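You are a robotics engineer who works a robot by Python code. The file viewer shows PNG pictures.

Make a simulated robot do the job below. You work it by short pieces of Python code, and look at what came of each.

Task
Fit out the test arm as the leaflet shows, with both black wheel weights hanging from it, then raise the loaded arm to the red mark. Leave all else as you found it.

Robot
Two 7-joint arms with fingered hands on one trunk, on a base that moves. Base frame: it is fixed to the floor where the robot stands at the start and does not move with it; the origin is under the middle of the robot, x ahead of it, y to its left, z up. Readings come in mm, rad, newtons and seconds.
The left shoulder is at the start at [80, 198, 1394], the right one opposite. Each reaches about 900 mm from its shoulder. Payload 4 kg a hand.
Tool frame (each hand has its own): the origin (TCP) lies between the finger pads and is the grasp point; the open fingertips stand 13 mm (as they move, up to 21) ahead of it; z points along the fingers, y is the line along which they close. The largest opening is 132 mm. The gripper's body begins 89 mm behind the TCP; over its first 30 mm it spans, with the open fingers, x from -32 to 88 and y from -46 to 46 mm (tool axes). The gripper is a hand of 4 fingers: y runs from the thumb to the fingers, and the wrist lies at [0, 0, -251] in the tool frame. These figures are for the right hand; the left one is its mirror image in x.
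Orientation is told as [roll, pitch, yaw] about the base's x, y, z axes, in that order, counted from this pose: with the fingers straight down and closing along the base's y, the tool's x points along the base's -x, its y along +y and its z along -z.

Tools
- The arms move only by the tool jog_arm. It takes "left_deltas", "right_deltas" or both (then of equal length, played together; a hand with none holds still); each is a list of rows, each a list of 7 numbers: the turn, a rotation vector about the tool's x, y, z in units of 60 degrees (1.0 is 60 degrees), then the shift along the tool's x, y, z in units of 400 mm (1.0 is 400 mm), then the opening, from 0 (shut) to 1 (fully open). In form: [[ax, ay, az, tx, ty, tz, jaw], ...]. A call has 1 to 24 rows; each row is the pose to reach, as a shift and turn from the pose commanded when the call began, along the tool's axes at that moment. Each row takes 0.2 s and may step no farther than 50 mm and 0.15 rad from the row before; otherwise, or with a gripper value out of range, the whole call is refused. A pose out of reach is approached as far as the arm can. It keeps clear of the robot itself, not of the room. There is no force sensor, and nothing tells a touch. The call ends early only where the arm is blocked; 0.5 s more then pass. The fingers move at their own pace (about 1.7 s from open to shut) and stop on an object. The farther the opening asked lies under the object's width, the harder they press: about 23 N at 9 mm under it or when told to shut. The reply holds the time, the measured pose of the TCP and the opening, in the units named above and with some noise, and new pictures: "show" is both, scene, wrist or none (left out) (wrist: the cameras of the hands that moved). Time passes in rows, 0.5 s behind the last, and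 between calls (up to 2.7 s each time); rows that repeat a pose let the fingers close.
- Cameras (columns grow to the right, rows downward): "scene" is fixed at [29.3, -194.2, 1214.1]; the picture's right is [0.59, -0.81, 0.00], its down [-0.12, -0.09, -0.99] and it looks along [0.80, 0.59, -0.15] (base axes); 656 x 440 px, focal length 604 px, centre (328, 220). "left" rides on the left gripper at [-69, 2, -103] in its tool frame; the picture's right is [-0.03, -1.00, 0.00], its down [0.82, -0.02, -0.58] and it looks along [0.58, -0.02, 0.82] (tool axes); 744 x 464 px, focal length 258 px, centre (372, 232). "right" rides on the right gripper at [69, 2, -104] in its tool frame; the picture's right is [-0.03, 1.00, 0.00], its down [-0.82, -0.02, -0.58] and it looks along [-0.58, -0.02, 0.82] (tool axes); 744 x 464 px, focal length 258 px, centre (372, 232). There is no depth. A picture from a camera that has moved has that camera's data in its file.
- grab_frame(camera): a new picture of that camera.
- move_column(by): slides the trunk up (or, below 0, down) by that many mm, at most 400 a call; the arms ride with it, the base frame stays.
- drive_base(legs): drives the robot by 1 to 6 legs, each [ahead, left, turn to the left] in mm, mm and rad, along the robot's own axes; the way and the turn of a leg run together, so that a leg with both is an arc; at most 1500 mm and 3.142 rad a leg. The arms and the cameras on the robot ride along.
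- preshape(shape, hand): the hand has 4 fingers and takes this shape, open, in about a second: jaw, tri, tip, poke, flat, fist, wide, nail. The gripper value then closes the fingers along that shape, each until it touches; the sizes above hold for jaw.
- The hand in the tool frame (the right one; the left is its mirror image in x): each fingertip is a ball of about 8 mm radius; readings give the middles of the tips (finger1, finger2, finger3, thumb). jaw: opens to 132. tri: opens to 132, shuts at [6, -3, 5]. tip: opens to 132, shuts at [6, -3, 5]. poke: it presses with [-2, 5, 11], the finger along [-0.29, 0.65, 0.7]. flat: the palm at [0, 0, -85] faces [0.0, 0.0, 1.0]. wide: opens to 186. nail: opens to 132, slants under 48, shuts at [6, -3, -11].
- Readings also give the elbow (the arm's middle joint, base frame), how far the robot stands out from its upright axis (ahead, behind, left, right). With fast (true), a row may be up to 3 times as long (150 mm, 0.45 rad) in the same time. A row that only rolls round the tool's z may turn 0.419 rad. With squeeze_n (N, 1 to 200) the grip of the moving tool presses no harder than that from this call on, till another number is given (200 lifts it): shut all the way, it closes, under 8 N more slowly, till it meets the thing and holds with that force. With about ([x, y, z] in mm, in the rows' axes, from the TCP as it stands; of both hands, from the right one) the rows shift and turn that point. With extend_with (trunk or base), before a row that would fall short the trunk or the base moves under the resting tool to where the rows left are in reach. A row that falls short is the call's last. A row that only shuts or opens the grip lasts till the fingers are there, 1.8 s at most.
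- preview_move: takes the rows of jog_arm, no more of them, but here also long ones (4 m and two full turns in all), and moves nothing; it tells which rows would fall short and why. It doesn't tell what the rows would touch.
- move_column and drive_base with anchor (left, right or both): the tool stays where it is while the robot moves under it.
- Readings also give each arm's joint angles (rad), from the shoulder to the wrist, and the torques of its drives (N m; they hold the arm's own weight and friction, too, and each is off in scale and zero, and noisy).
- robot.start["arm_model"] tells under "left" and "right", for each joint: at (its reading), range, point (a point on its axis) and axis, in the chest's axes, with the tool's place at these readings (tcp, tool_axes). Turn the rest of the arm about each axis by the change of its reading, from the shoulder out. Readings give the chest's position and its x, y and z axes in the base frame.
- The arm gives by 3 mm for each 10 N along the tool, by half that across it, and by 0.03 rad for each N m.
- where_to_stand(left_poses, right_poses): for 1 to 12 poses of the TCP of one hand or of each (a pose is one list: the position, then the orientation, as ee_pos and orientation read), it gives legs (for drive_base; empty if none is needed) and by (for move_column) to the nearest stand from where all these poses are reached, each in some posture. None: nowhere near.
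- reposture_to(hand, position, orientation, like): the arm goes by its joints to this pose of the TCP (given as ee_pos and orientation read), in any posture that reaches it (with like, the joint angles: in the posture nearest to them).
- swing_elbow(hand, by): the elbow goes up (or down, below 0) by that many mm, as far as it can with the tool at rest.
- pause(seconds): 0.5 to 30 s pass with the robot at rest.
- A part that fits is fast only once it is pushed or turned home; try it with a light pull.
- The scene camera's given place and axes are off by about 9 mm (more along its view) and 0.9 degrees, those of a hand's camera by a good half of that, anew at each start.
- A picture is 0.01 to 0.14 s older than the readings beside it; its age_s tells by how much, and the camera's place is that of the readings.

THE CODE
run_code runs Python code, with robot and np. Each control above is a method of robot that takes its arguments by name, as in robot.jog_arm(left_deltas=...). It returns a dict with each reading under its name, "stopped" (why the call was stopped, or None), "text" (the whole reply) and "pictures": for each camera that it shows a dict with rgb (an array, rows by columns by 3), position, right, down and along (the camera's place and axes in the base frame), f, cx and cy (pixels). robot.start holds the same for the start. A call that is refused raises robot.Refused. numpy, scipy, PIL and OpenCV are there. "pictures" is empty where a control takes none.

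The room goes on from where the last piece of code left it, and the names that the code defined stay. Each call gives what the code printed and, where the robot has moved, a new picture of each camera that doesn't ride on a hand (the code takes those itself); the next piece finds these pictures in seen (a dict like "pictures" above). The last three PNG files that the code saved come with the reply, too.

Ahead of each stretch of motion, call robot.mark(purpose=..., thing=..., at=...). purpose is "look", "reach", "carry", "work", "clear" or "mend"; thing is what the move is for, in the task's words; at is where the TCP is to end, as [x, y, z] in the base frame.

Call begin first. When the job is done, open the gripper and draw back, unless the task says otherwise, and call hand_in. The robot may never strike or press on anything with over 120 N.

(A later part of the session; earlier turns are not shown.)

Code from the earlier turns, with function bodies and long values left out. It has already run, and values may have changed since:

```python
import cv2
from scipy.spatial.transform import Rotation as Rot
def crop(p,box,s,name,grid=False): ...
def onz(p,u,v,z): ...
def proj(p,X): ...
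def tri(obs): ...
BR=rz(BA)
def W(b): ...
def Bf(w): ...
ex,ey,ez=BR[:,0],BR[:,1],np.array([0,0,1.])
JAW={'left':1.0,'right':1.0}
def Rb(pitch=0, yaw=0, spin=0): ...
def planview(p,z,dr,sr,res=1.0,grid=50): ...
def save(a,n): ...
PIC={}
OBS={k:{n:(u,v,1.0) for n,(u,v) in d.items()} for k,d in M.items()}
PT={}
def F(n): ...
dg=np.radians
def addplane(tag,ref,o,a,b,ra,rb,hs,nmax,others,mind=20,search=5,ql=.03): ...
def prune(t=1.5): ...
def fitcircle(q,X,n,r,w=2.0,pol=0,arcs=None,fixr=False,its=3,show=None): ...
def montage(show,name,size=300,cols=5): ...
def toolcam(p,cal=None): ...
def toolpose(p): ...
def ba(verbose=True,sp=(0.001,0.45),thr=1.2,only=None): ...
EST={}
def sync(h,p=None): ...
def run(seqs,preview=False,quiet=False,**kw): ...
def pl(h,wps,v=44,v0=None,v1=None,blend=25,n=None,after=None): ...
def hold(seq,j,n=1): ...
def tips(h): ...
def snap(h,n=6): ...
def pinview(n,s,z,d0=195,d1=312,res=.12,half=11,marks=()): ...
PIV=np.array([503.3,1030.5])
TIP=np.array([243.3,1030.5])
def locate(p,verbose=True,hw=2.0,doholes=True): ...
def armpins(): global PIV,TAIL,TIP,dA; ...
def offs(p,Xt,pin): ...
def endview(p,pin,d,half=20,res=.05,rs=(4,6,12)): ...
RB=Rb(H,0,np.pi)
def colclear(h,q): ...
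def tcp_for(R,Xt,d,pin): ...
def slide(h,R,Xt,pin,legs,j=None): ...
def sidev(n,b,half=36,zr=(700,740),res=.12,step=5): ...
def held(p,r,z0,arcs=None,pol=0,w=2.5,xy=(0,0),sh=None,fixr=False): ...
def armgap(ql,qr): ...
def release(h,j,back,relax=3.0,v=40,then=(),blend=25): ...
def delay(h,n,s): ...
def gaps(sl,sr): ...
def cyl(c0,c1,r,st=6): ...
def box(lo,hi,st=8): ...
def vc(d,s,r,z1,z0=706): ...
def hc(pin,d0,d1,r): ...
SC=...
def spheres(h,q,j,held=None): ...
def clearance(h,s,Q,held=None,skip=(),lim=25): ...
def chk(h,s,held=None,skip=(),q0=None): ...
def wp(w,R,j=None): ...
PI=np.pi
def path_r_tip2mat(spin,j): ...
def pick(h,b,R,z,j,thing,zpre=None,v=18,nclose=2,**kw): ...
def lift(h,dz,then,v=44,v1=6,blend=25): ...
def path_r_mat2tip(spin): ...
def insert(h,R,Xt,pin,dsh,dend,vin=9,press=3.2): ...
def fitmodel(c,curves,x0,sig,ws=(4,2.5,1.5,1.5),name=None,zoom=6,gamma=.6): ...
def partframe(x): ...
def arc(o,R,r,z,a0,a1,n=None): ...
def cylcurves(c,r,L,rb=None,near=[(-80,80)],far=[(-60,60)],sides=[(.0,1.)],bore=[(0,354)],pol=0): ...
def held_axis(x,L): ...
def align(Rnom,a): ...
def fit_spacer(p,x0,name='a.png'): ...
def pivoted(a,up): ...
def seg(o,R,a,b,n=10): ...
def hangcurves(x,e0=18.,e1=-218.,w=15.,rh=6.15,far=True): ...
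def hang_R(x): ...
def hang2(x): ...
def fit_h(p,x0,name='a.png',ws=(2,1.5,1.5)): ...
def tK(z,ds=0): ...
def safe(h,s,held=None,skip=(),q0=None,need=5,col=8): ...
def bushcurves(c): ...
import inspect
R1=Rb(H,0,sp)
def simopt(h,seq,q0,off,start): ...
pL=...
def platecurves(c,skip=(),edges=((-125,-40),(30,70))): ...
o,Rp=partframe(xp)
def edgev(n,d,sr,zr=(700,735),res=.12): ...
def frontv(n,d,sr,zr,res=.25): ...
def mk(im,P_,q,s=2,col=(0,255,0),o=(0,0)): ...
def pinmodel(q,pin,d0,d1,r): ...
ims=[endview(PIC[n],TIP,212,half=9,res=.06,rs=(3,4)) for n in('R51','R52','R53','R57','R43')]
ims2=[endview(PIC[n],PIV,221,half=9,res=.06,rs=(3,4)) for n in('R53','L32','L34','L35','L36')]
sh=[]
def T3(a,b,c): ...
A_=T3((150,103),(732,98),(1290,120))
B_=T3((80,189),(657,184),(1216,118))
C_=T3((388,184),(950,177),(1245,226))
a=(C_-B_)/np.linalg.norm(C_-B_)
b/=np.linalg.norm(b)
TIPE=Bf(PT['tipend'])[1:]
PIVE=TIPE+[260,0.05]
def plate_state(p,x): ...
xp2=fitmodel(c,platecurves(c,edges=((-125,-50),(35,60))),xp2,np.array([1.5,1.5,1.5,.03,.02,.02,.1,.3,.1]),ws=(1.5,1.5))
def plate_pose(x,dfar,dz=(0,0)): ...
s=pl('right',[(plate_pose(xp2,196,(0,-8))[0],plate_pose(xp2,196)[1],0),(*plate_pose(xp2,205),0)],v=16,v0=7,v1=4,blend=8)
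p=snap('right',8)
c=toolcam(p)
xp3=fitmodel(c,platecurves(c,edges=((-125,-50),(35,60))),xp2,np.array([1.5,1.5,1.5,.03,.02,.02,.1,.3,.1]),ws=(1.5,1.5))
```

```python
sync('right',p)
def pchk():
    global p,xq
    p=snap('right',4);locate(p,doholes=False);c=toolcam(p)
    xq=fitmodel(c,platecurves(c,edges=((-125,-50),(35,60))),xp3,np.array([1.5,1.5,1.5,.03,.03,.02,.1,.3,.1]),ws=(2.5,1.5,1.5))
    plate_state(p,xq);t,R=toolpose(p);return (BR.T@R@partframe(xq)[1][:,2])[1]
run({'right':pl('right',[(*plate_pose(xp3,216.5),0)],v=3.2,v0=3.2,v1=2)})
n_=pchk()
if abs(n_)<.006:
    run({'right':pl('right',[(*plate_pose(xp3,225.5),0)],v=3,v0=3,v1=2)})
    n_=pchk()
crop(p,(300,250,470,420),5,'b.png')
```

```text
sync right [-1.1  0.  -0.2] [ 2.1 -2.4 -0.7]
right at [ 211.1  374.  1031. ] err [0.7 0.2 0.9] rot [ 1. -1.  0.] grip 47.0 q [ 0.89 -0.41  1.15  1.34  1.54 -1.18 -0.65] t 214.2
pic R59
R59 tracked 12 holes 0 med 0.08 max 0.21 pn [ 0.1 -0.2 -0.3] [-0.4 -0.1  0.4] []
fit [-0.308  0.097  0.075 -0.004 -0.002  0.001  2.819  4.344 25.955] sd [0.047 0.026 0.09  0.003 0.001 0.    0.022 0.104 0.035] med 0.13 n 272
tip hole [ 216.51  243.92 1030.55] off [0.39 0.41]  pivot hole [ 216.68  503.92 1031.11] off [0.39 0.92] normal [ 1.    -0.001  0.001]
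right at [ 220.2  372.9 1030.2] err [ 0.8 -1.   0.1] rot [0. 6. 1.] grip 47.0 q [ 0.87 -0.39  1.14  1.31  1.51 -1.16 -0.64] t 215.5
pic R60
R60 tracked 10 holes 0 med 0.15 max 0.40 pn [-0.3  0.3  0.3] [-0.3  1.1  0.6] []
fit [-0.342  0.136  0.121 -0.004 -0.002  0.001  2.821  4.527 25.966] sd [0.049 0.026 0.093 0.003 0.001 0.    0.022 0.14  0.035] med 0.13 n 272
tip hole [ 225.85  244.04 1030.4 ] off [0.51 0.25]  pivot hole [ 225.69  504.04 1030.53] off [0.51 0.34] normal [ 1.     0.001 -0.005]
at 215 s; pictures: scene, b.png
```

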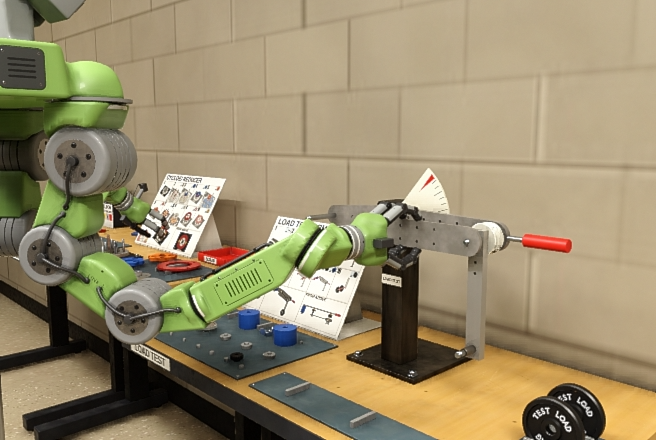

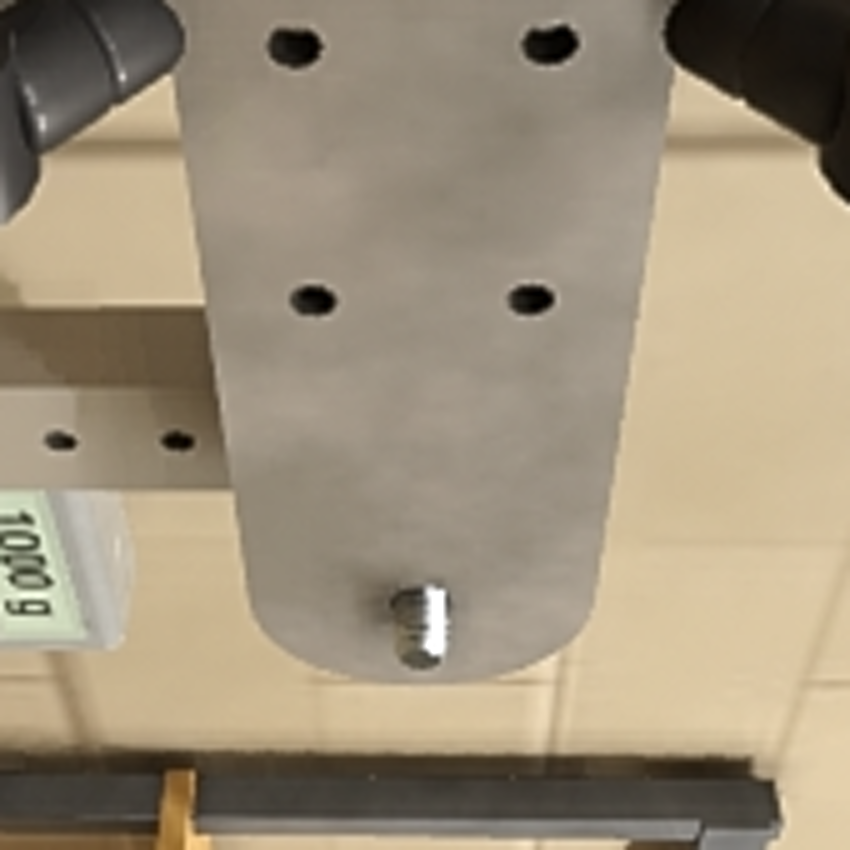

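```python
robot.mark(purpose='work',thing='front plate',at=plate_pose(xp3,234.3)[0].tolist())
run({'right':pl('right',[(*plate_pose(xp3,235.8),0)],v=3,v0=3,v1=1.5)})
n_=pchk();tips('right')
crop(p,(300,250,470,420),5,'b.png')
# plan: disc
ims=[]
for n in('R37','R38','R1','L19','L54'):
    try: ims.append(planview(F(n),722,(120,195),(955,1035),.27,grid=10))
    except Exception as e: print(n,e)
save(np.hstack(ims),'a.png')
save(np.vstack([np.hstack([sidev(n,(157,995),half=36,zr=(700,740),res=.15) for n in row]) for row in (('R37','R38','S'),('L19','L32','R28'))]),'c.png')
```

```text
right at [ 227.8  373.5 1030.3] err [-2.  -0.3  0.2] rot [-0.  5. -1.] grip 47.0 q [ 0.85 -0.36  1.14  1.29  1.49 -1.14 -0.65] t 216.8
pic R61
R61 tracked 9 holes 0 med 0.19 max 0.26 pn [0.4 0.2 0.9] [ 0.7  0.2 -0.2] []
fit [-0.418  0.032 -0.107 -0.007 -0.004  0.001  2.826  4.501 25.976] sd [0.048 0.026 0.092 0.003 0.001 0.    0.022 0.134 0.035] med 0.13 n 272
tip hole [ 233.65  243.36 1030.01] off [-0.17 -0.14]  pivot hole [ 234.15  503.36 1030.07] off [-0.17 -0.12] normal [ 1.    -0.002 -0.001]
right tips [[18.0, 31.0, 4.8], [-18.0, 31.1, 3.6], [-18.5, -30.5, 5.4], [18.3, -31.6, 4.8]] w 47.0
at 217 s; pictures: scene, b.png, a.png, c.png
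```

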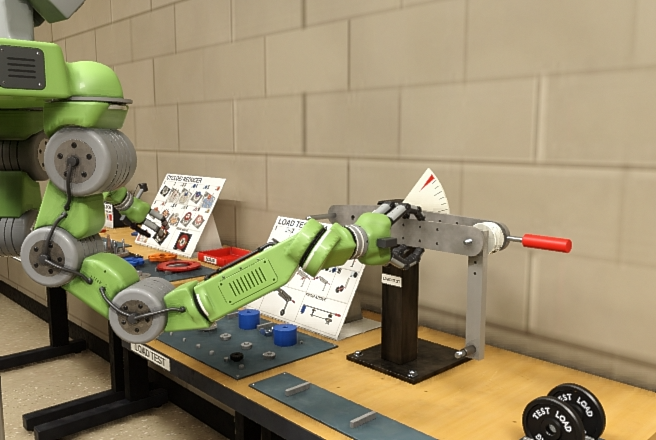

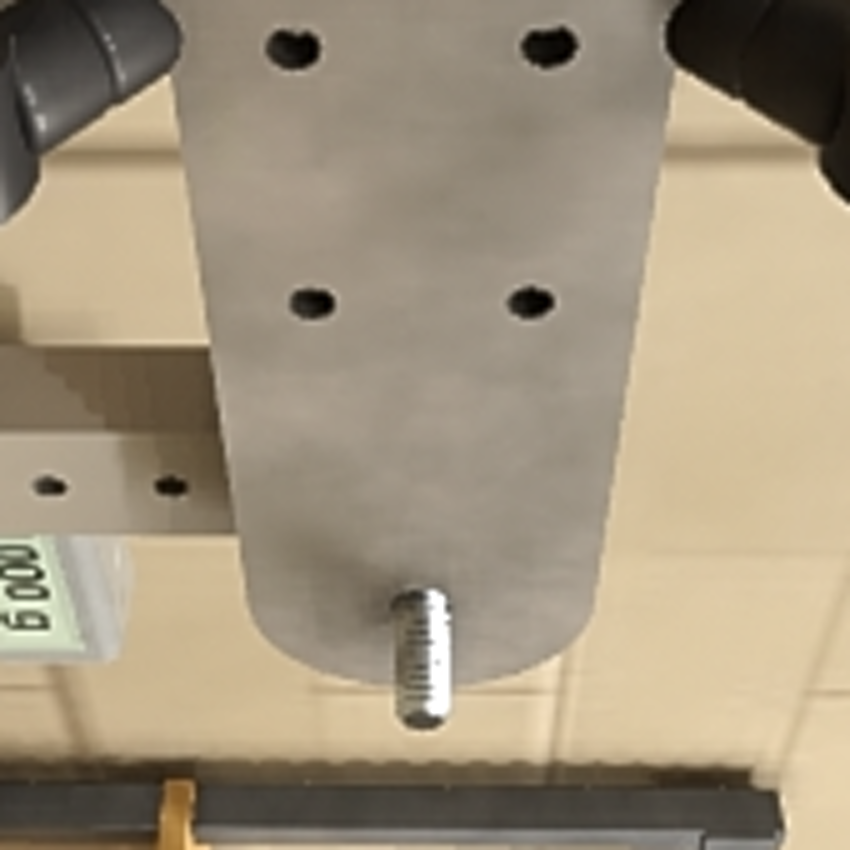

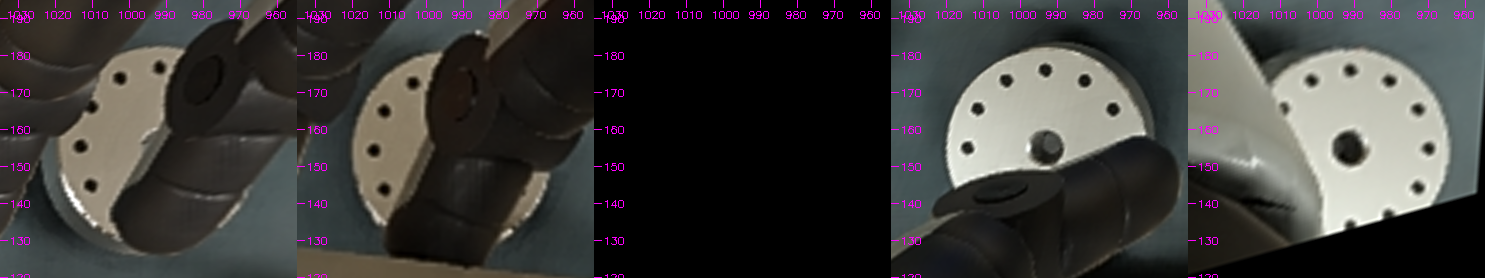

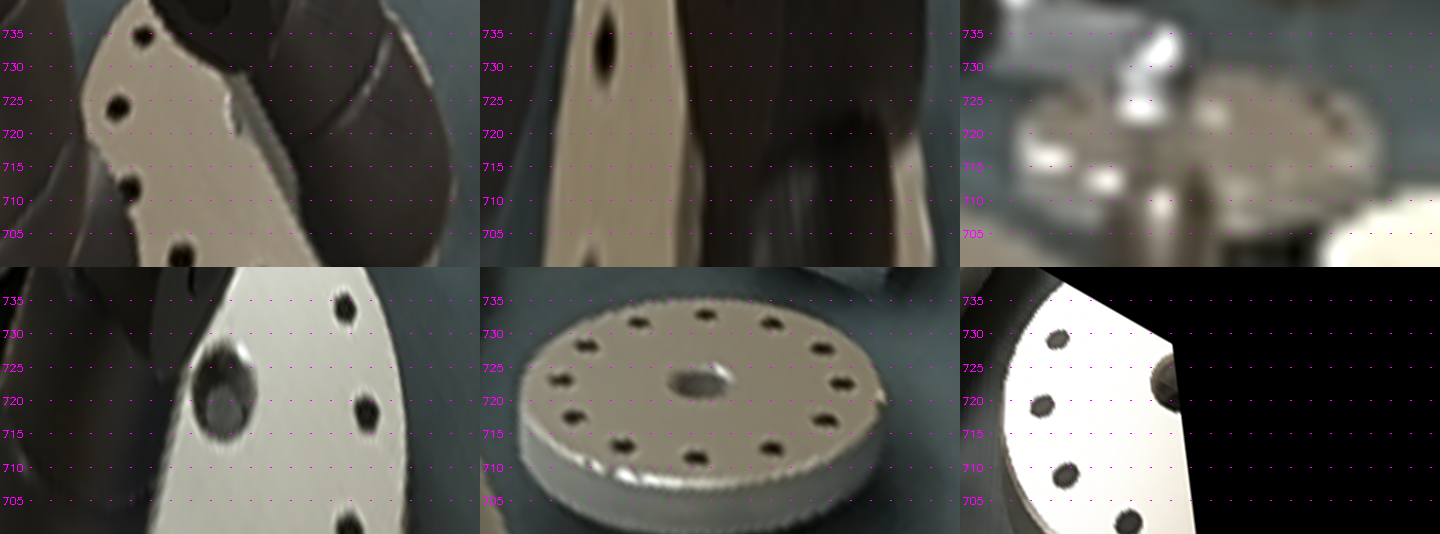

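```python
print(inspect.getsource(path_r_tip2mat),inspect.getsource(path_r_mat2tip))
SC['fplate']=box((228,217,1004),(234,530,1056),6);SC['supports']=np.vstack([box((42,343,706),(106,352,719)),box((42,532,706),(106,541,719))])
def openfirst(h,j,relax=1.5,n=3):
    p0,R=EST[h];return [(p0-relax*R[:,2],R,j)]*n
sync('right',p)
EST['right']=plate_pose(xp3,235.8)
RD=Rb(0,dg(55),PI)
p0,Rc=EST['right']
s=pl('right',[(p0-ex*38,Rc,.52),wp((-10,372,1040),Rb(dg(50),dg(5),dg(115)),.55),wp((130,450,1025),Rb(dg(5),dg(25),dg(150)),.6),wp((133,700,1020),Rb(dg(-3),dg(50),PI),.6),(W([155.3,993,775]),RD,.6),(W([155.3,993,757]),RD,.6)],v=44,v0=9,v1=8,after=openfirst('right',.52))
Q=chk('right',s,skip=('fplate',));print([round(colclear('right',q)) for q in Q]);gaps([(*EST['left'],JAW['left'])],s);chk('right',s[5:],q0=Q[4,:7]);
```

```text
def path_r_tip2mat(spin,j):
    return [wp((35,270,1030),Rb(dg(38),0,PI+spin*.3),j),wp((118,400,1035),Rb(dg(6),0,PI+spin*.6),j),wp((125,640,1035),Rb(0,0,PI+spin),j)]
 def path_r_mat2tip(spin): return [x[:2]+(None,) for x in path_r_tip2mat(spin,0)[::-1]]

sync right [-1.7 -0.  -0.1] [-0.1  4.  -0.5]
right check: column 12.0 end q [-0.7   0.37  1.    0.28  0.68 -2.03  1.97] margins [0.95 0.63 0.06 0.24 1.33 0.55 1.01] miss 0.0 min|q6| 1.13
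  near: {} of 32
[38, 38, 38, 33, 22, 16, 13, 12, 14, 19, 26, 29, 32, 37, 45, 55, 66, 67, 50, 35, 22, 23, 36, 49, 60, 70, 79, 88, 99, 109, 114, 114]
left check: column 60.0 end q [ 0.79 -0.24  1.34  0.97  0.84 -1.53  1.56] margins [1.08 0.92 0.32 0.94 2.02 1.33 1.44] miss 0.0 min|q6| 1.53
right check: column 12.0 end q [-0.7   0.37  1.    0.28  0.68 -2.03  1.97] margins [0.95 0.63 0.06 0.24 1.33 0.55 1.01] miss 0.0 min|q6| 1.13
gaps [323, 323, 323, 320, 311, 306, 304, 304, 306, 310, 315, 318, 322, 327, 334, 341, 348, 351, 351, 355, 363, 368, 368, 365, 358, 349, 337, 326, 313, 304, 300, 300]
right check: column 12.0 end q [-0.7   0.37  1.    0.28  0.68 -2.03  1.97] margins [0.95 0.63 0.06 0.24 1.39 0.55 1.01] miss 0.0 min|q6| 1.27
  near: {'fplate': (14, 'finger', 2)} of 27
at 217 s; pictures: none, as the robot has not moved
```

```python
robot.mark(purpose='clear',thing='front plate',at=(p0-ex*38).tolist())
run({'right':s[:6]},quiet=True)
robot.mark(purpose='reach',thing='perforated disc',at=W([155.3,993,723.5]).tolist())
run({'right':s[6:]})
p=snap('right');locate(p,doholes=False)
def disccurves(c,far=None,rim=((0,354),),skipang=()):
    def f(x):
        o,R=partframe(x);out=[]
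        for k in range(12):
            if k in skipang: continue
            a=k*PI/6;out.append((arc(o+R@[x[6]*np.cos(a),x[6]*np.sin(a),0],R,1.6,0,0,330,12),0))
        out.append((arc(o,R,x[7],0,0,345,24),0))
        return out
    return f
t,R=toolpose(p);c=toolcam(p);o=R.T@(W([155.3,993,722.6])-t);v=R.T@ex;print(o)
xd=fitmodel(c,disccurves(c),np.r_[o,0,0,np.arctan2(v[1],v[0]),21,4.9],np.array([2,2,1.5,.02,.02,.05,.3,.4]),ws=(3,2,1.5,1.5),name='a.png')
print(Bf(t+R@xd[:3]),(BR.T@R@partframe(xd)[1][:,2]))
crop(p,(0,0,744,464),1.6,'b.png')
```

```text
right at [153.5 993.  755.9] err [-1.8 -0.  -1.1] rot [-2.  6. -5.] grip 77.4 q [-0.7   0.35  1.09  0.18  0.66 -1.99  1.95] t 224.9
pic R62
R62 tracked 1 holes 0 med 0.01 max 0.01 pn [-0.  0. -0.] [-0. -0. -0.] []
[ 1.29   1.732 33.142]
fit [ 1.675  0.453 30.981 -0.005  0.004  0.957 20.679  4.79 ] sd [0.498 0.044 1.013 0.007 0.007 0.002 0.163 0.071] med 0.13 n 168
[154.491 994.057 724.763] [ 0.001 -0.002 -1.   ]
at 225 s; pictures: scene, a.png, b.png
```

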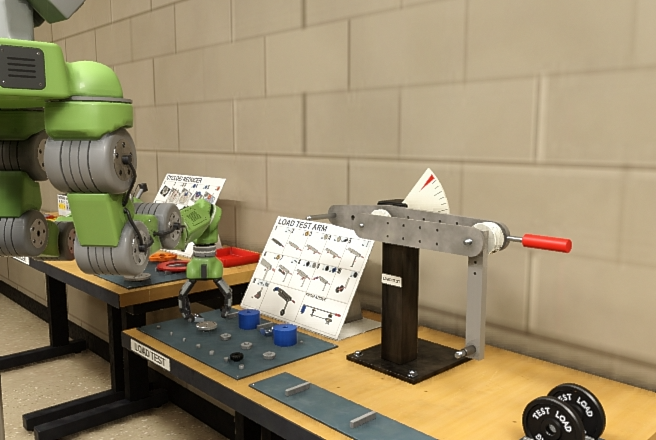

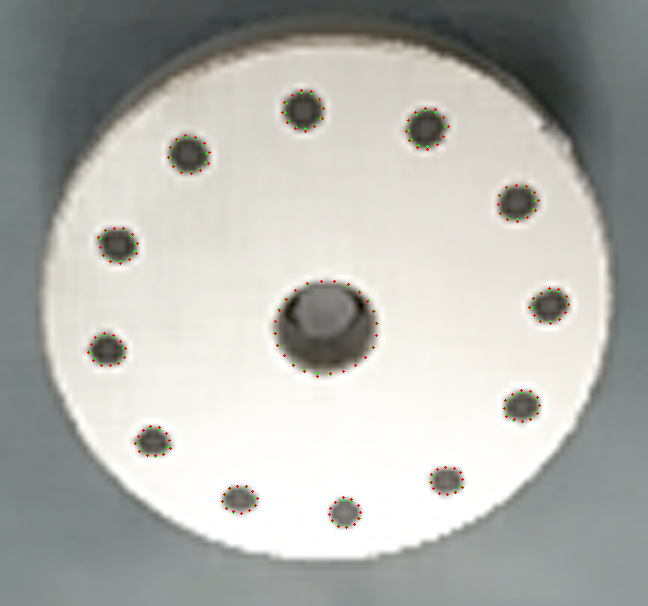

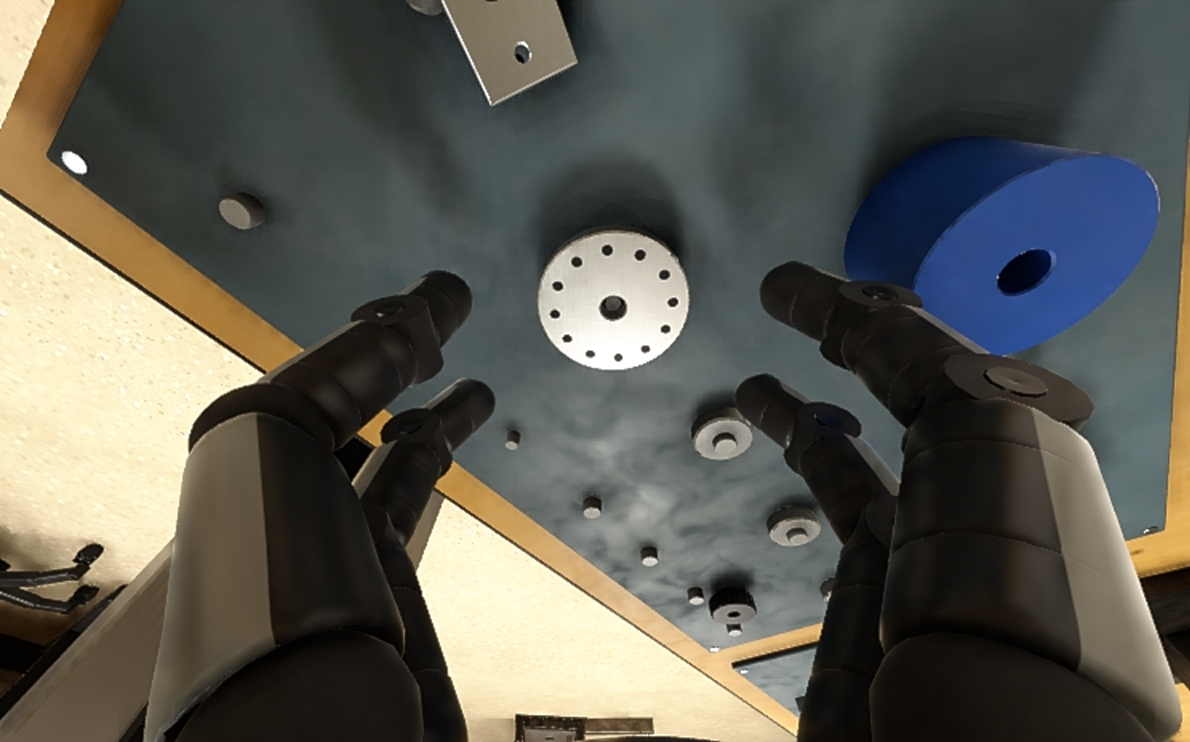

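```python
xd=fitmodel(c,disccurves(c),np.r_[xd[:2],33,xd[3:6],21,4.85],np.array([2,2,3,.02,.02,.05,.001,.4]),ws=(2,1.5,1.5))
bd=Bf(t+R@xd[:3]);print(bd)
ob_=[(F(p['name']),*proj(F(p['name']),W(bd)))]
for n in('L32','L19','L54'):
    q=F(n);Y,rr,e=fitcircle(q,W([155.3,993,722.6]),ez,4.85,w=2,pol=0);ob_.append((q,*proj(q,Y)));print(n,Bf(Y).round(1),round(rr,2),round(e,2))
X,e=tri(ob_);print(Bf(X),e)
assert abs(Bf(X)[2]-bd[2])<1
sync('right',p)
pick('right',bd[:2],RD,(bd[2]+Bf(X)[2])/2-4+5.3,.52,'perforated disc',v=14,nclose=3)
p=snap('right');t,R=toolpose(p);c=toolcam(p);o=R.T@(W(bd)-t);print(o)
xd2=fitmodel(c,disccurves(c),np.r_[o,xd[3:6],21,4.85],np.array([2,2,2,.02,.02,.05,.001,.4]),ws=(3,2,1.5,1.5),name='a.png')
crop(p,(0,0,744,464),1.6,'b.png')
```

```text
fit [ 0.784  0.495 32.773 -0.007  0.007  0.957 21.     4.855] sd [0.162 0.038 0.333 0.007 0.007 0.002 0.001 0.063] med 0.22 n 168
[154.001 993.303 722.976]
L32 [153.8 994.6 722.6] 4.17 0.18
L19 [155.4 992.8 722.6] 4.66 0.11
L54 [155.1 991.9 722.6] 4.86 0.13
[154.624 993.006 723.108] [array([ 1.2, -0.1]), array([-0.6, -0.7]), array([-0.3,  1.4]), array([-0.4,  0.5])]
sync right [-2.   0.  -1.2] [-1.9  5.9 -4.7]
right at [155.4 991.9 724.4] err [ 1.4 -1.4  0. ] rot [-2. -3.  5.] grip 35.9 q [-0.7   0.35  1.01  0.2   0.6  -1.9   1.89] t 228.4
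right tips [[17.3, 22.5, 4.2], [-18.5, 25.5, 4.9], [-17.1, -22.1, 4.0], [19.8, -25.4, 5.5]] w 35.9
pic R63
[-0.325 -1.299  1.355]
fit [ 0.279 -0.113  0.446 -0.008 -0.009  1.031 21.     4.873] sd [0.149 0.036 0.231 0.005 0.005 0.002 0.001 0.057] med 0.25 n 168
at 228 s; pictures: scene, a.png, b.png
```

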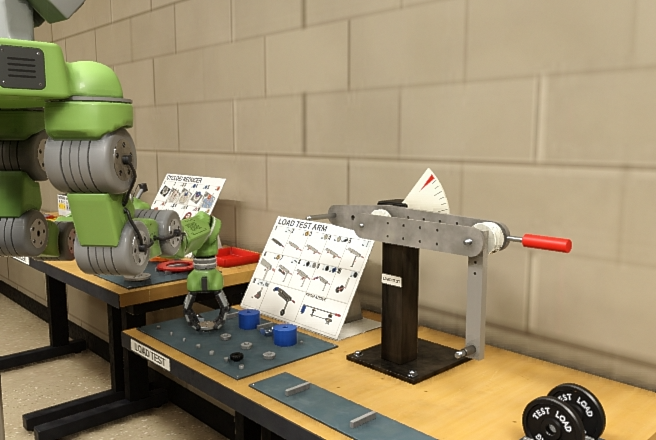

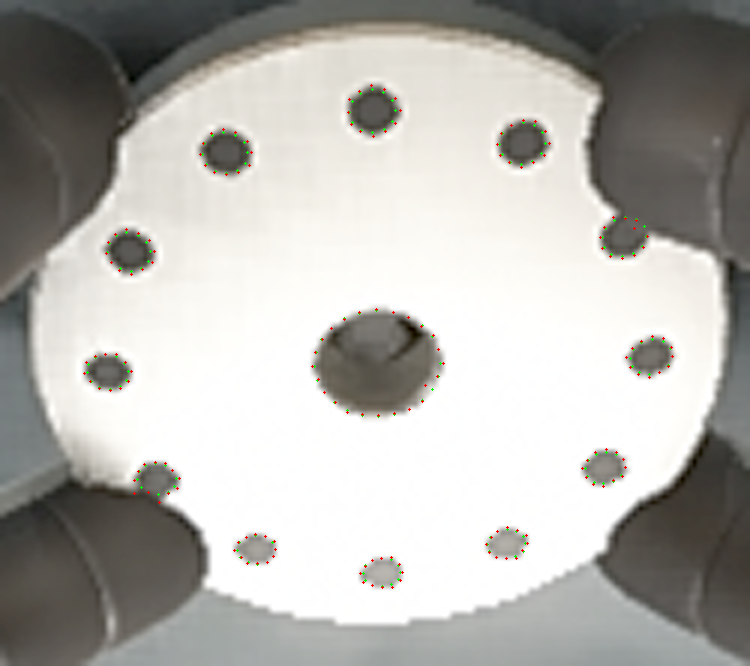

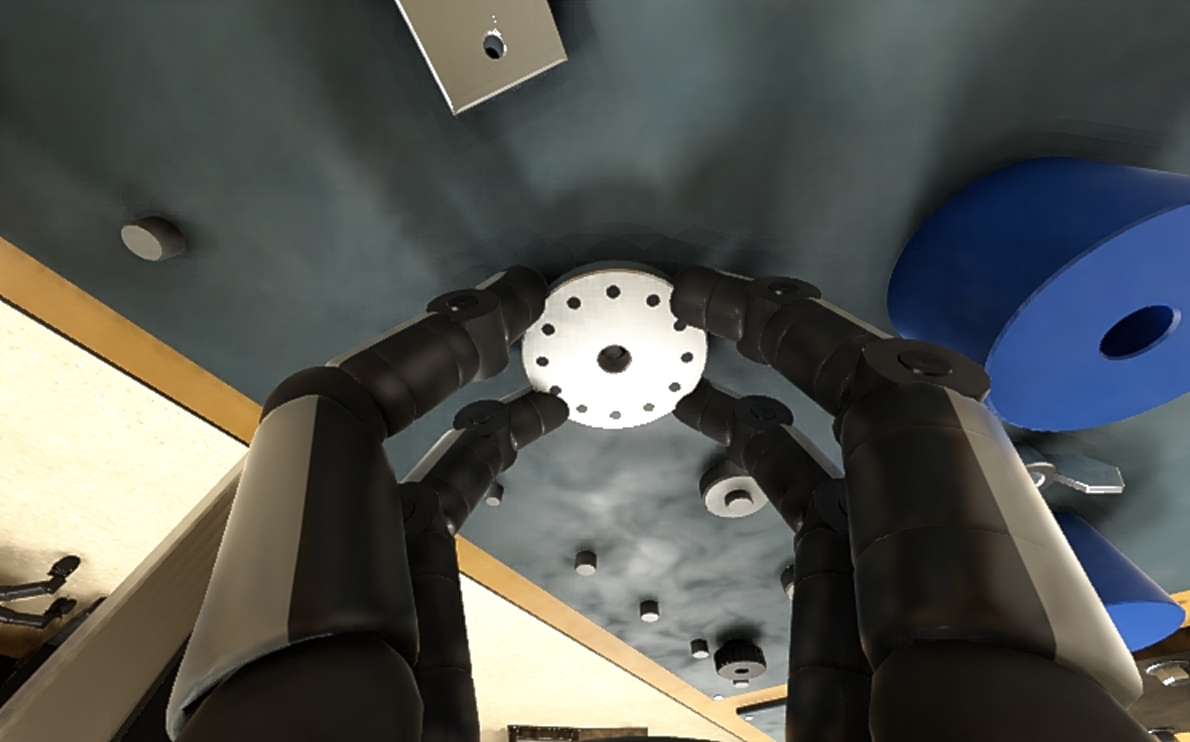

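```python
ims=[planview(F(n),712,(40,135),(700,820),.3,grid=10) for n in('R62','L32','R53','R44')]
save(np.hstack(ims),'a.png')
save(np.vstack([np.hstack([sidev(n,(87.9,758.8),half=30,zr=(698,735),res=.12) for n in row]) for row in (('R63','R53','S'),('L32','L34','R47'))]),'b.png')
```

```text
at 228 s; pictures: a.png, b.png
```

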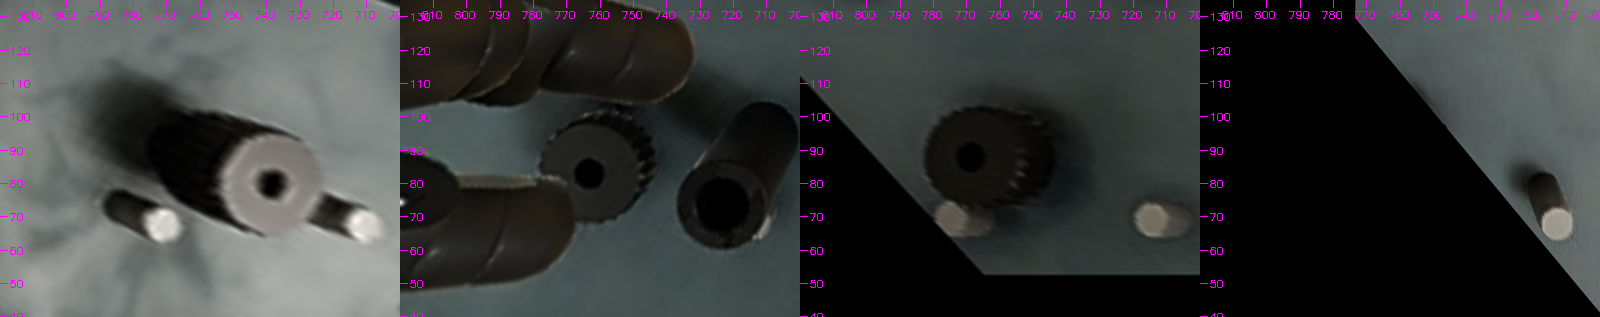

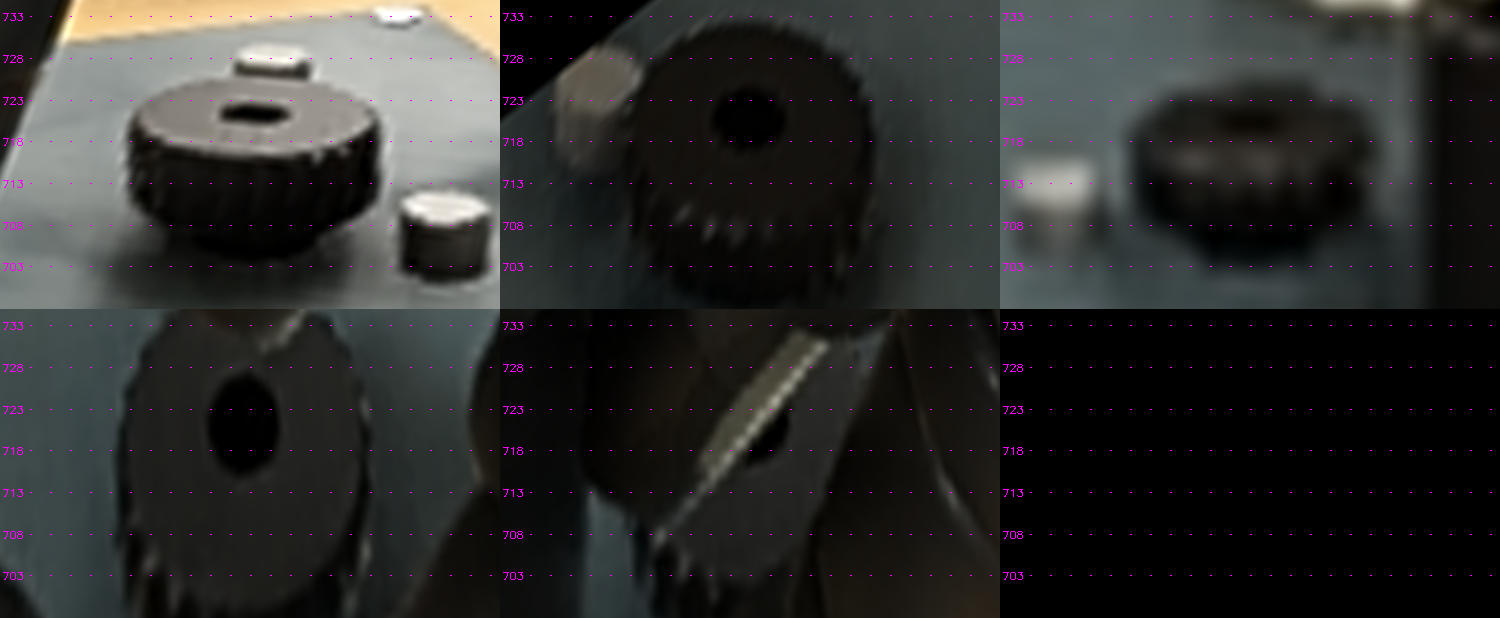

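```python
SC.pop('disc',None);SC['postN2']=np.vstack([vc(69.5,773,5,714.5),vc(69.3,711.5,5,714.5)])
Xd=np.r_[xd2[:2],4.5]
sr=lift('right',14,[(W([150,975,775]),RD,0),wp((133,700,1020),Rb(dg(-3),dg(48),PI),0),wp((130,440,1025),Rb(dg(5),dg(25),PI),0),wp((10,275,1045),Rb(dg(45),dg(5),PI),0),(tcp_for(RB,Xd,180,TIPE+[4,-8]),RB,0),(tcp_for(RB,Xd,194,TIPE),RB,0)],v=44,v1=6)
HD=[(21*np.cos(a),21*np.sin(a),4.5,7) for a in np.arange(0,6.28,.4)]+[(0,0,4.5,5)]
Q=chk('right',sr,held=HD);print([round(colclear('right',q)) for q in Q])
RN2=Rb(0,dg(-40),dg(88));print(BR.T@RN2[:,1])
sl=pl('left',[wp((135,1170,1050),Rb(dg(5),dg(-5),.5),.35),wp((125,930,1030),Rb(0,dg(-25),1.1),.4),(W([88,761,770]),RN2,.42),(W([87.9,758.8,752]),RN2,.42)],v=40,v1=7)
sl=delay('left',11,sl)
Q=chk('left',sl);print([round(colclear('left',q)) for q in Q]);gaps(sl,sr)
```

```text
right check: column 21.0 end q [ 1.09 -0.03  1.14  0.8   1.78 -1.34  0.75] margins [0.76 0.68 0.04 0.16 1.07 0.55 1.05] miss 0.0 min|q6| 1.34
  near: {'bench': (8, 'finger', 0), 'tailPin': (24, 'wrist', 11), 'tipPin': (8, 'held', 30), 'fplate': (21, 'finger', 30)} of 31
[114, 113, 113, 109, 101, 90, 81, 72, 63, 52, 40, 26, 21, 32, 47, 63, 78, 80, 80, 81, 83, 86, 88, 82, 76, 72, 71, 71, 74, 79, 81]
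[ 0.788 -0.616  0.   ]
left check: column 19.0 end q [-0.69 -0.1   1.16  0.78  0.87 -2.34  0.91] margins [1.09 0.69 0.14 0.73 1.92 0.42 1.43] miss 0.0 min|q6| 1.53
  near: {'nbench': (-7, 'finger', 21)} of 37
[58, 58, 58, 58, 58, 58, 58, 58, 58, 58, 58, 57, 54, 52, 49, 48, 47, 47, 47, 46, 46, 40, 31, 23, 19, 24, 33, 43, 52, 61, 69, 76, 82, 86, 89, 90, 91]
left check: column 19.0 end q [-0.69 -0.1   1.16  0.78  0.87 -2.34  0.91] margins [1.09 0.69 0.14 0.73 1.92 0.42 1.43] miss 0.0 min|q6| 1.53
right check: column 21.0 end q [ 1.09 -0.03  1.14  0.8   1.78 -1.34  0.75] margins [0.76 0.68 0.04 0.16 1.07 0.55 1.05] miss 0.0 min|q6| 1.34
gaps [300, 300, 300, 303, 310, 321, 333, 345, 355, 362, 366, 366, 360, 351, 345, 345, 351, 352, 355, 360, 367, 376, 384, 385, 383, 382, 379, 376, 373, 368, 360, 349, 337, 323, 312, 309, 309]
at 228 s; pictures: none, as the robot has not moved
```

```python
sl=pl('left',[wp((110,1130,1080),Rb(dg(28),dg(-10),.45),.35),wp((120,930,1040),Rb(dg(3),dg(-25),1.1),.4),(W([88,761,768]),RN2,.42),(W([87.9,758.8,752]),RN2,.42)],v=40,v1=7)
sl=delay('left',8,sl)
safe('left',sl,need=15);safe('right',sr,held=HD);assert gaps(sl,sr)>200
robot.mark(purpose='carry',thing='perforated disc (left hand goes for the pivot nut)',at=tcp_for(RB,Xd,215,TIPE).tolist())
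run({'left':sl,'right':sr});tips('right')
p=snap('right');locate(p);c=toolcam(p)
xd3=fitmodel(c,disccurves(c),xd2,np.array([2,2,2,.03,.03,.1,.001,.4]),ws=(3,2,1.5,1.5))
o,Rp=partframe(xd3);Xd=o+Rp@[0,0,8];offs(p,Xd,TIPE)
pL=snap('left');locate(pL,doholes=False)
crop(p,(0,0,744,464),1.6,'b.png');crop(pL,(0,0,744,464),1.6,'c.png')
save(endview(p,TIPE,212.1,half=15,res=.05,rs=(3,4)),'a.png')
```

```text
left check: column 16.0 end q [-0.69 -0.1   1.19  0.75  0.86 -2.32  0.9 ] margins [1.09 0.67 0.17 0.71 1.95 0.47 1.43] miss 0.0 min|q6| 1.53
  near: {'nbench': (5, 'finger', 13)} of 33
Traceback (most recent call last):
  File "code123", line 3, in <module>
    safe('left',sl,need=15);safe('right',sr,held=HD);assert gaps(sl,sr)>200
    ~~~~^^^^^^^^^^^^^^^^^^^
  File "code83", line 5, in safe
    if bad or cl<col or Q[:,7].max()>3: raise RuntimeError(f'not run: {bad} column {cl:.0f} miss {Q[:,7].max():.1f}')
                                        ^^^^^^^^^^^^^^^^^^^^^^^^^^^^^^^^^^^^^^^^^^^^^^^^^^^^^^^^^^^^^^^^^^^^^^^^^^^^^
RuntimeError: not run: {'nbench': (5, 'finger', 13)} column 16 miss 0.0
at 228 s; pictures: none, as the robot has not moved
```

```python
print(SC['nbench'].min(0),SC['nbench'].max(0))
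sl=pl('left',[(W([245,1130,905]),Rb(dg(36),dg(-8),.35),.35),wp((122,930,1045),Rb(dg(6),dg(-25),1.1),.4),(W([88,761,768]),RN2,.42),(W([87.9,758.8,752]),RN2,.42)],v=40,v1=7)
sl=delay('left',7,sl)
safe('left',sl,need=15);safe('right',sr,held=HD);assert gaps(sl,sr)>200
robot.mark(purpose='carry',thing='perforated disc (left hand goes for the pivot nut)',at=tcp_for(RB,Xd,215,TIPE).tolist())
run({'left':sl,'right':sr});tips('right')
p=snap('right');locate(p);c=toolcam(p)
xd3=fitmodel(c,disccurves(c),xd2,np.array([2,2,2,.03,.03,.1,.001,.4]),ws=(3,2,1.5,1.5))
o,Rp=partframe(xd3);Xd=o+Rp@[0,0,8];offs(p,Xd,TIPE)
pL=snap('left');locate(pL,doholes=False)
crop(p,(0,0,744,464),1.6,'b.png');crop(pL,(0,0,744,464),1.6,'c.png')
save(endview(p,TIPE,212.1,half=15,res=.05,rs=(3,4)),'a.png')
```

```text
[ -10. 1163.  765.] [ 500. 1500.  850.]
left check: column 16.0 end q [-0.69 -0.1   1.19  0.75  0.85 -2.32  0.9 ] margins [1.09 0.67 0.16 0.71 1.97 0.49 1.43] miss 0.0 min|q6| 1.53
  near: {} of 32
right check: column 21.0 end q [ 1.09 -0.03  1.14  0.8   1.78 -1.34  0.75] margins [0.76 0.68 0.04 0.16 1.07 0.55 1.05] miss 0.0 min|q6| 1.34
  near: {'bench': (8, 'finger', 0), 'tailPin': (24, 'wrist', 11), 'tipPin': (8, 'held', 30), 'fplate': (21, 'finger', 30)} of 31
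left check: column 16.0 end q [-0.69 -0.1   1.19  0.75  0.85 -2.32  0.9 ] margins [1.09 0.67 0.16 0.71 1.97 0.49 1.43] miss 0.0 min|q6| 1.53
right check: column 21.0 end q [ 1.09 -0.03  1.14  0.8   1.78 -1.34  0.75] margins [0.76 0.68 0.04 0.16 1.07 0.55 1.05] miss 0.0 min|q6| 1.34
gaps [300, 300, 300, 303, 310, 321, 333, 344, 353, 360, 364, 365, 362, 361, 360, 364, 373, 376, 378, 381, 383, 385, 385, 376, 365, 354, 343, 331, 320, 311, 308, 309]
left at [ 87.6 759.7 749.6] err [-0.3  0.9 -2.4] rot [ 4. -3.  0.] grip 54.6 q [-0.69 -0.12  1.17  0.79  0.86 -2.33  0.9 ] t 237.5
right at [ 197.7  243.9 1031.1] err [3.7 0.5 1.3] rot [2. 5. 5.] grip 35.6 q [ 1.09 -0.06  1.22  0.73  1.79 -1.34  0.74] t 237.5
right tips [[17.7, 20.9, 4.0], [-18.3, 24.7, 3.7], [-18.2, -21.1, 4.1], [19.1, -25.0, 3.4]] w 35.6
pic R64
R64 tracked 35 holes 4 med 0.07 max 0.19 pn [ 0.3 -0.   0.3] [-0.4  0.1  0.5] []
fit [ 0.111  0.237  2.533 -0.006 -0.     1.043 21.     4.783] sd [0.156 0.037 0.248 0.005 0.005 0.002 0.001 0.078] med 0.27 n 168
part at [ 207.8   243.84 1031.31] off pin (s,z) [0.31 1.17] axis [ 1.     0.004 -0.004]
pic L65
L65 tracked 1 holes 0 med 0.04 max 0.04 pn [-0.1 -0.2 -0.1] [ 0.1 -0.1  0.1] []
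at 237 s; pictures: scene, b.png, c.png, a.png
```

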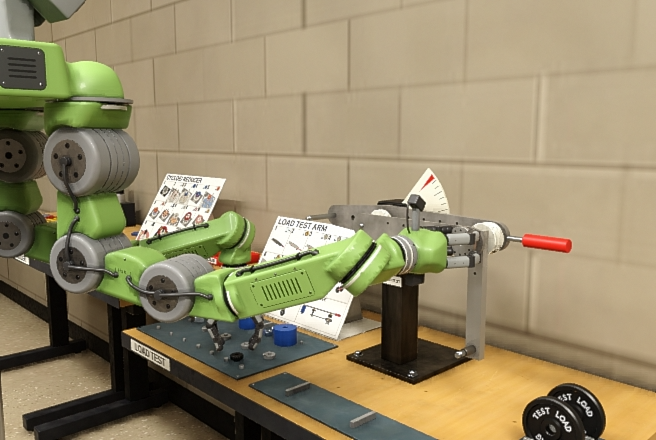

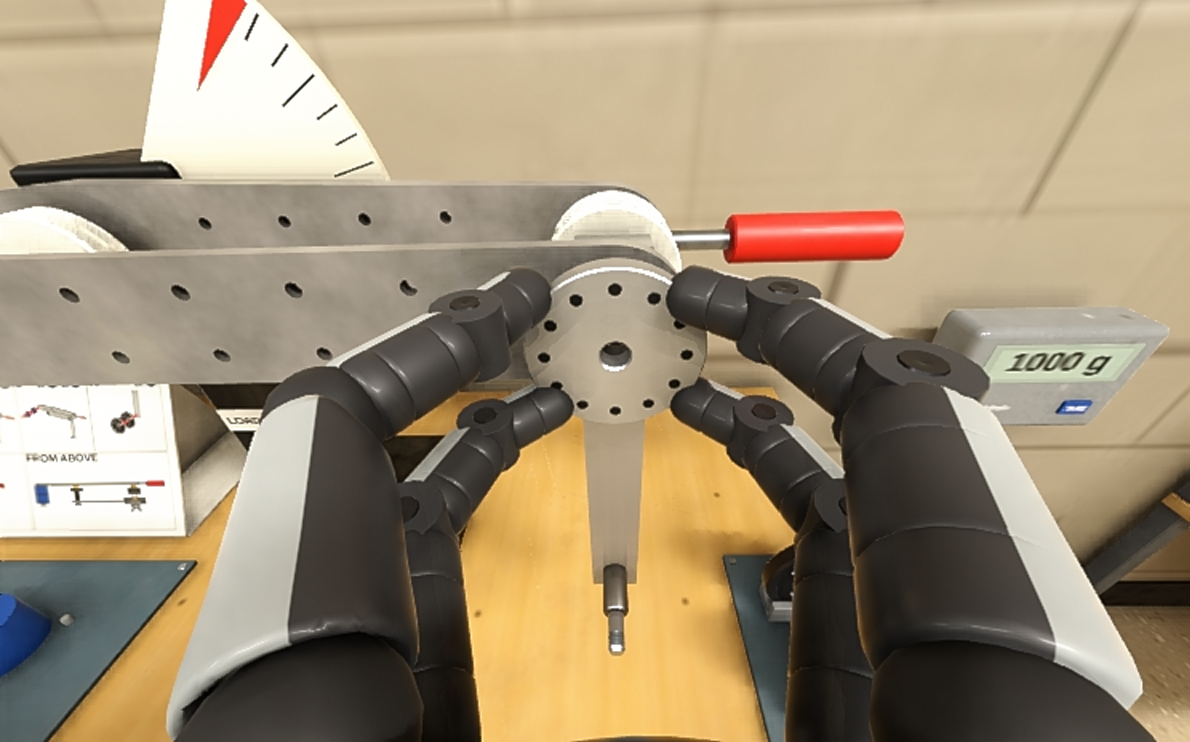

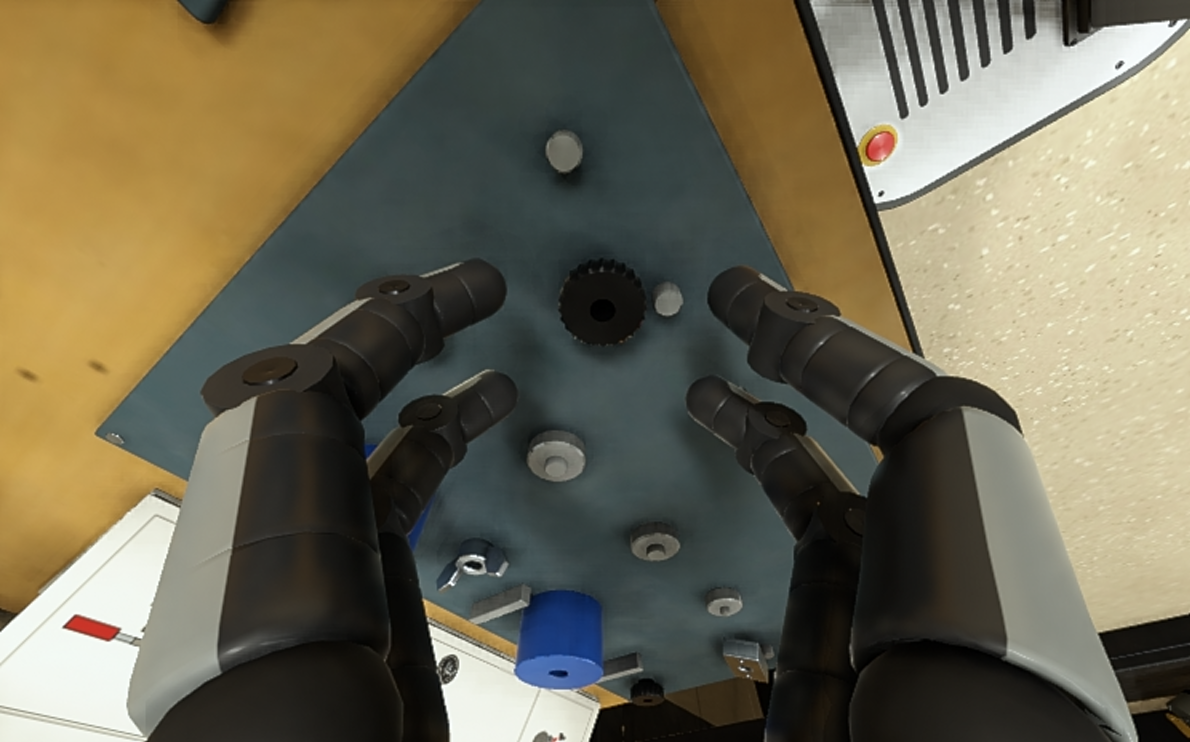

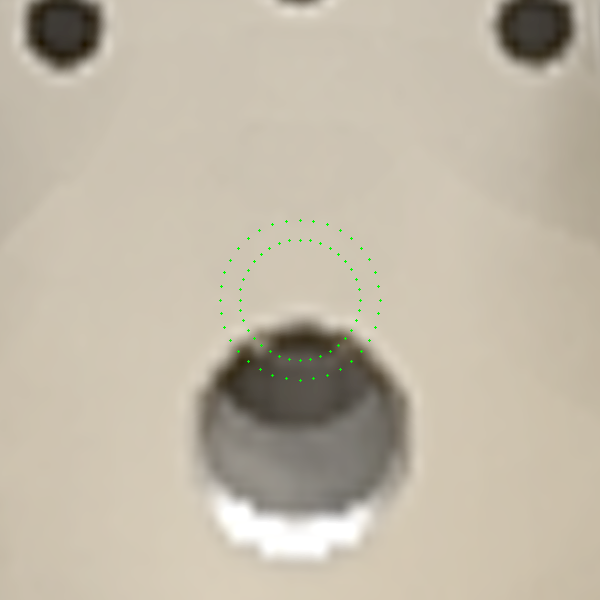

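```python
sh=[];q=F(pL['name'])
Y,rr,e=fitcircle(q,W([87.9,758.8,721.7]),ez,4.3,w=2.5,pol=0,show=sh);print(Bf(Y),rr,e)
Y2,rr,e=fitcircle(q,W([69.5,773,714.5]),ez,5,w=2.5,pol=0,show=sh);print(Bf(Y2),rr,e)
obs=[(q,*proj(q,Y))]
for n in('R63','L32','R53'):
    q2=F(n);Y_,rr,e=fitcircle(q2,W([87.9,758.8,721.7]),ez,4.3,w=2,pol=0,show=sh);obs.append((q2,*proj(q2,Y_)));print(n,Bf(Y_),rr,e)
print(Bf(tri(obs)[0]),tri(obs)[1]);montage(sh,'a.png',size=260)
im=planview(q,721.7,(65,110),(735,785),.08,grid=10);im=(255*(im/255.)**.45).astype(np.uint8);b=Bf(Y)
for a in np.linspace(0,2*PI,48): cv2.circle(im,(int((785-b[1]-15*np.sin(a))/.08),int((110-b[0]-15*np.cos(a))/.08)),1,(0,255,0),-1)
save(im,'b.png')
```

```text
[ 86.686 758.643 721.7  ] 4.359223239220219 0.03654787619938826
[ 68.055 773.404 714.5  ] 4.9512523583584995 0.0811513748917592
R63 [ 87.722 759.924 721.7  ] 4.106886141408676 0.21118053421220123
L32 [ 87.442 758.12  721.7  ] 4.290109861078362 0.059870882593896856
R53 [ 87.661 757.748 721.7  ] 4.370186469201153 0.10103231688943914
[ 87.233 758.615 721.103] [array([-0.8, -0. ]), array([-0.1, -0.2]), array([-0.2,  0. ]), array([-0.4,  0.5])]
at 237 s; pictures: a.png, b.png
```

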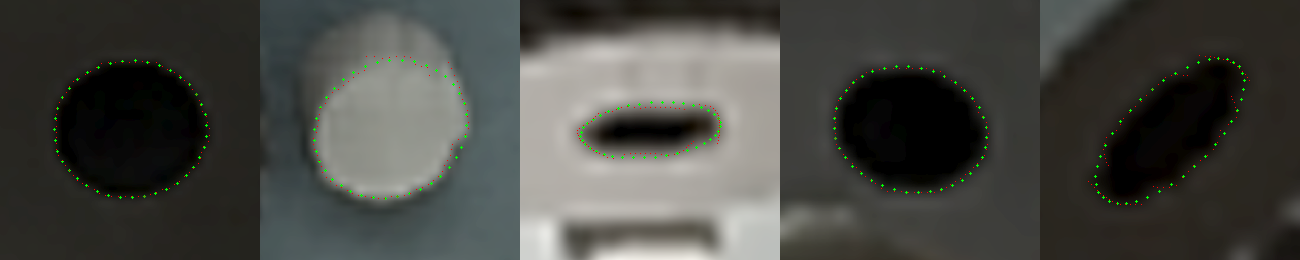

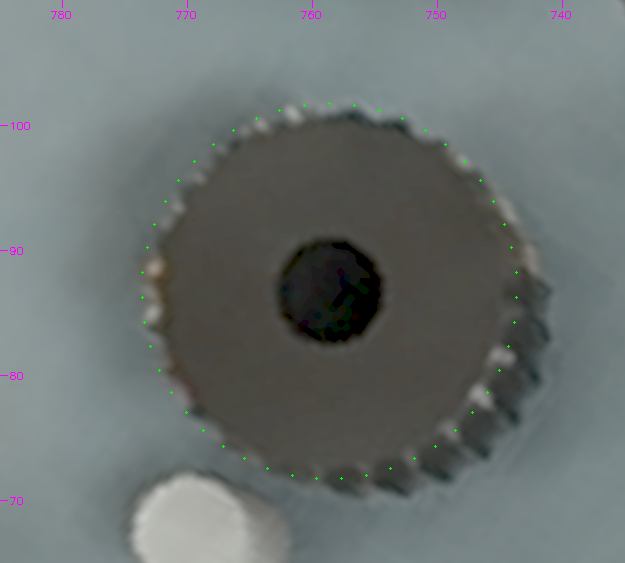

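```python
sync('right',p);sync('left',pL)
bn=Bf(onz(q,*proj(q,Y),721.3));print(bn)
RBd=RB@Rot.from_rotvec([xd3[3],xd3[4],0]).as_matrix().T
sr=slide('right',RBd,Xd,TIPE,[(199.5,2.2,2,2),(207,2.6,2.6,2.6),(218.6,4,3,2)])
sl=pl('left',[(W([bn[0],bn[1],738]),RN2,.36),(W([bn[0],bn[1],722.2]),RN2,.36)],v=12,v1=3,blend=5);sl=hold(sl,.36);sl=hold(sl,0,4)
print(len(sr),len(sl))
robot.mark(purpose='carry',thing='perforated disc (left hand grips the pivot nut)',at=sr[-1][0].tolist())
run({'left':sl,'right':sr});tips('right');tips('left')
p=snap('right');locate(p);c=toolcam(p)
xd4=fitmodel(c,disccurves(c),xd3,np.array([2,2,2,.03,.03,.1,.001,.4]),ws=(3,2,1.5,1.5))
o,Rp=partframe(xd4);offs(p,o+Rp@[0,0,8],TIPE)
pL=snap('left')
crop(p,(280,130,500,300),5,'b.png');crop(pL,(270,130,490,300),5,'c.png')
```

```text
sync right [3.3 0.7 1.4] [2.  4.4 4.1]
sync left [-1.   0.9 -1.5] [ 3.1 -4.2 -0.5]
[ 86.805 758.815 721.3  ]
10 10
left at [ 87.5 758.9 722.3] err [0.7 0.1 0.1] rot [-2.  2. -0.] grip 4.2 q [-0.68 -0.1   1.09  0.8   0.81 -2.24  0.84] t 240.7
right at [ 215.5  242.9 1030.6] err [-3.1 -0.8  0.5] rot [ 4. -6. -1.] grip 35.7 q [ 1.05 -0.    1.18  0.7   1.78 -1.29  0.7 ] t 240.7
right tips [[17.7, 20.9, 4.0], [-18.3, 24.7, 3.7], [-18.2, -21.1, 4.1], [19.1, -25.0, 3.4]] w 35.7
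left tips [[-18.0, 11.0, 6.3], [18.2, 13.6, 5.1], [18.0, -12.9, 4.6], [-18.3, -8.8, 5.7]] w 4.2
pic R66
R66 tracked 33 holes 4 med 0.08 max 0.24 pn [-1.   0.2  0.2] [ 0.4 -0.  -0.8] []
fit [ 0.088  0.218  2.387 -0.008  0.002  1.042 21.     4.941] sd [0.158 0.037 0.251 0.005 0.005 0.003 0.001 0.073] med 0.26 n 168
part at [ 225.98  243.13 1030.69] off pin (s,z) [-0.4   0.54] axis [1.    0.005 0.007]
pic L67
at 241 s; pictures: scene, b.png, c.png
```

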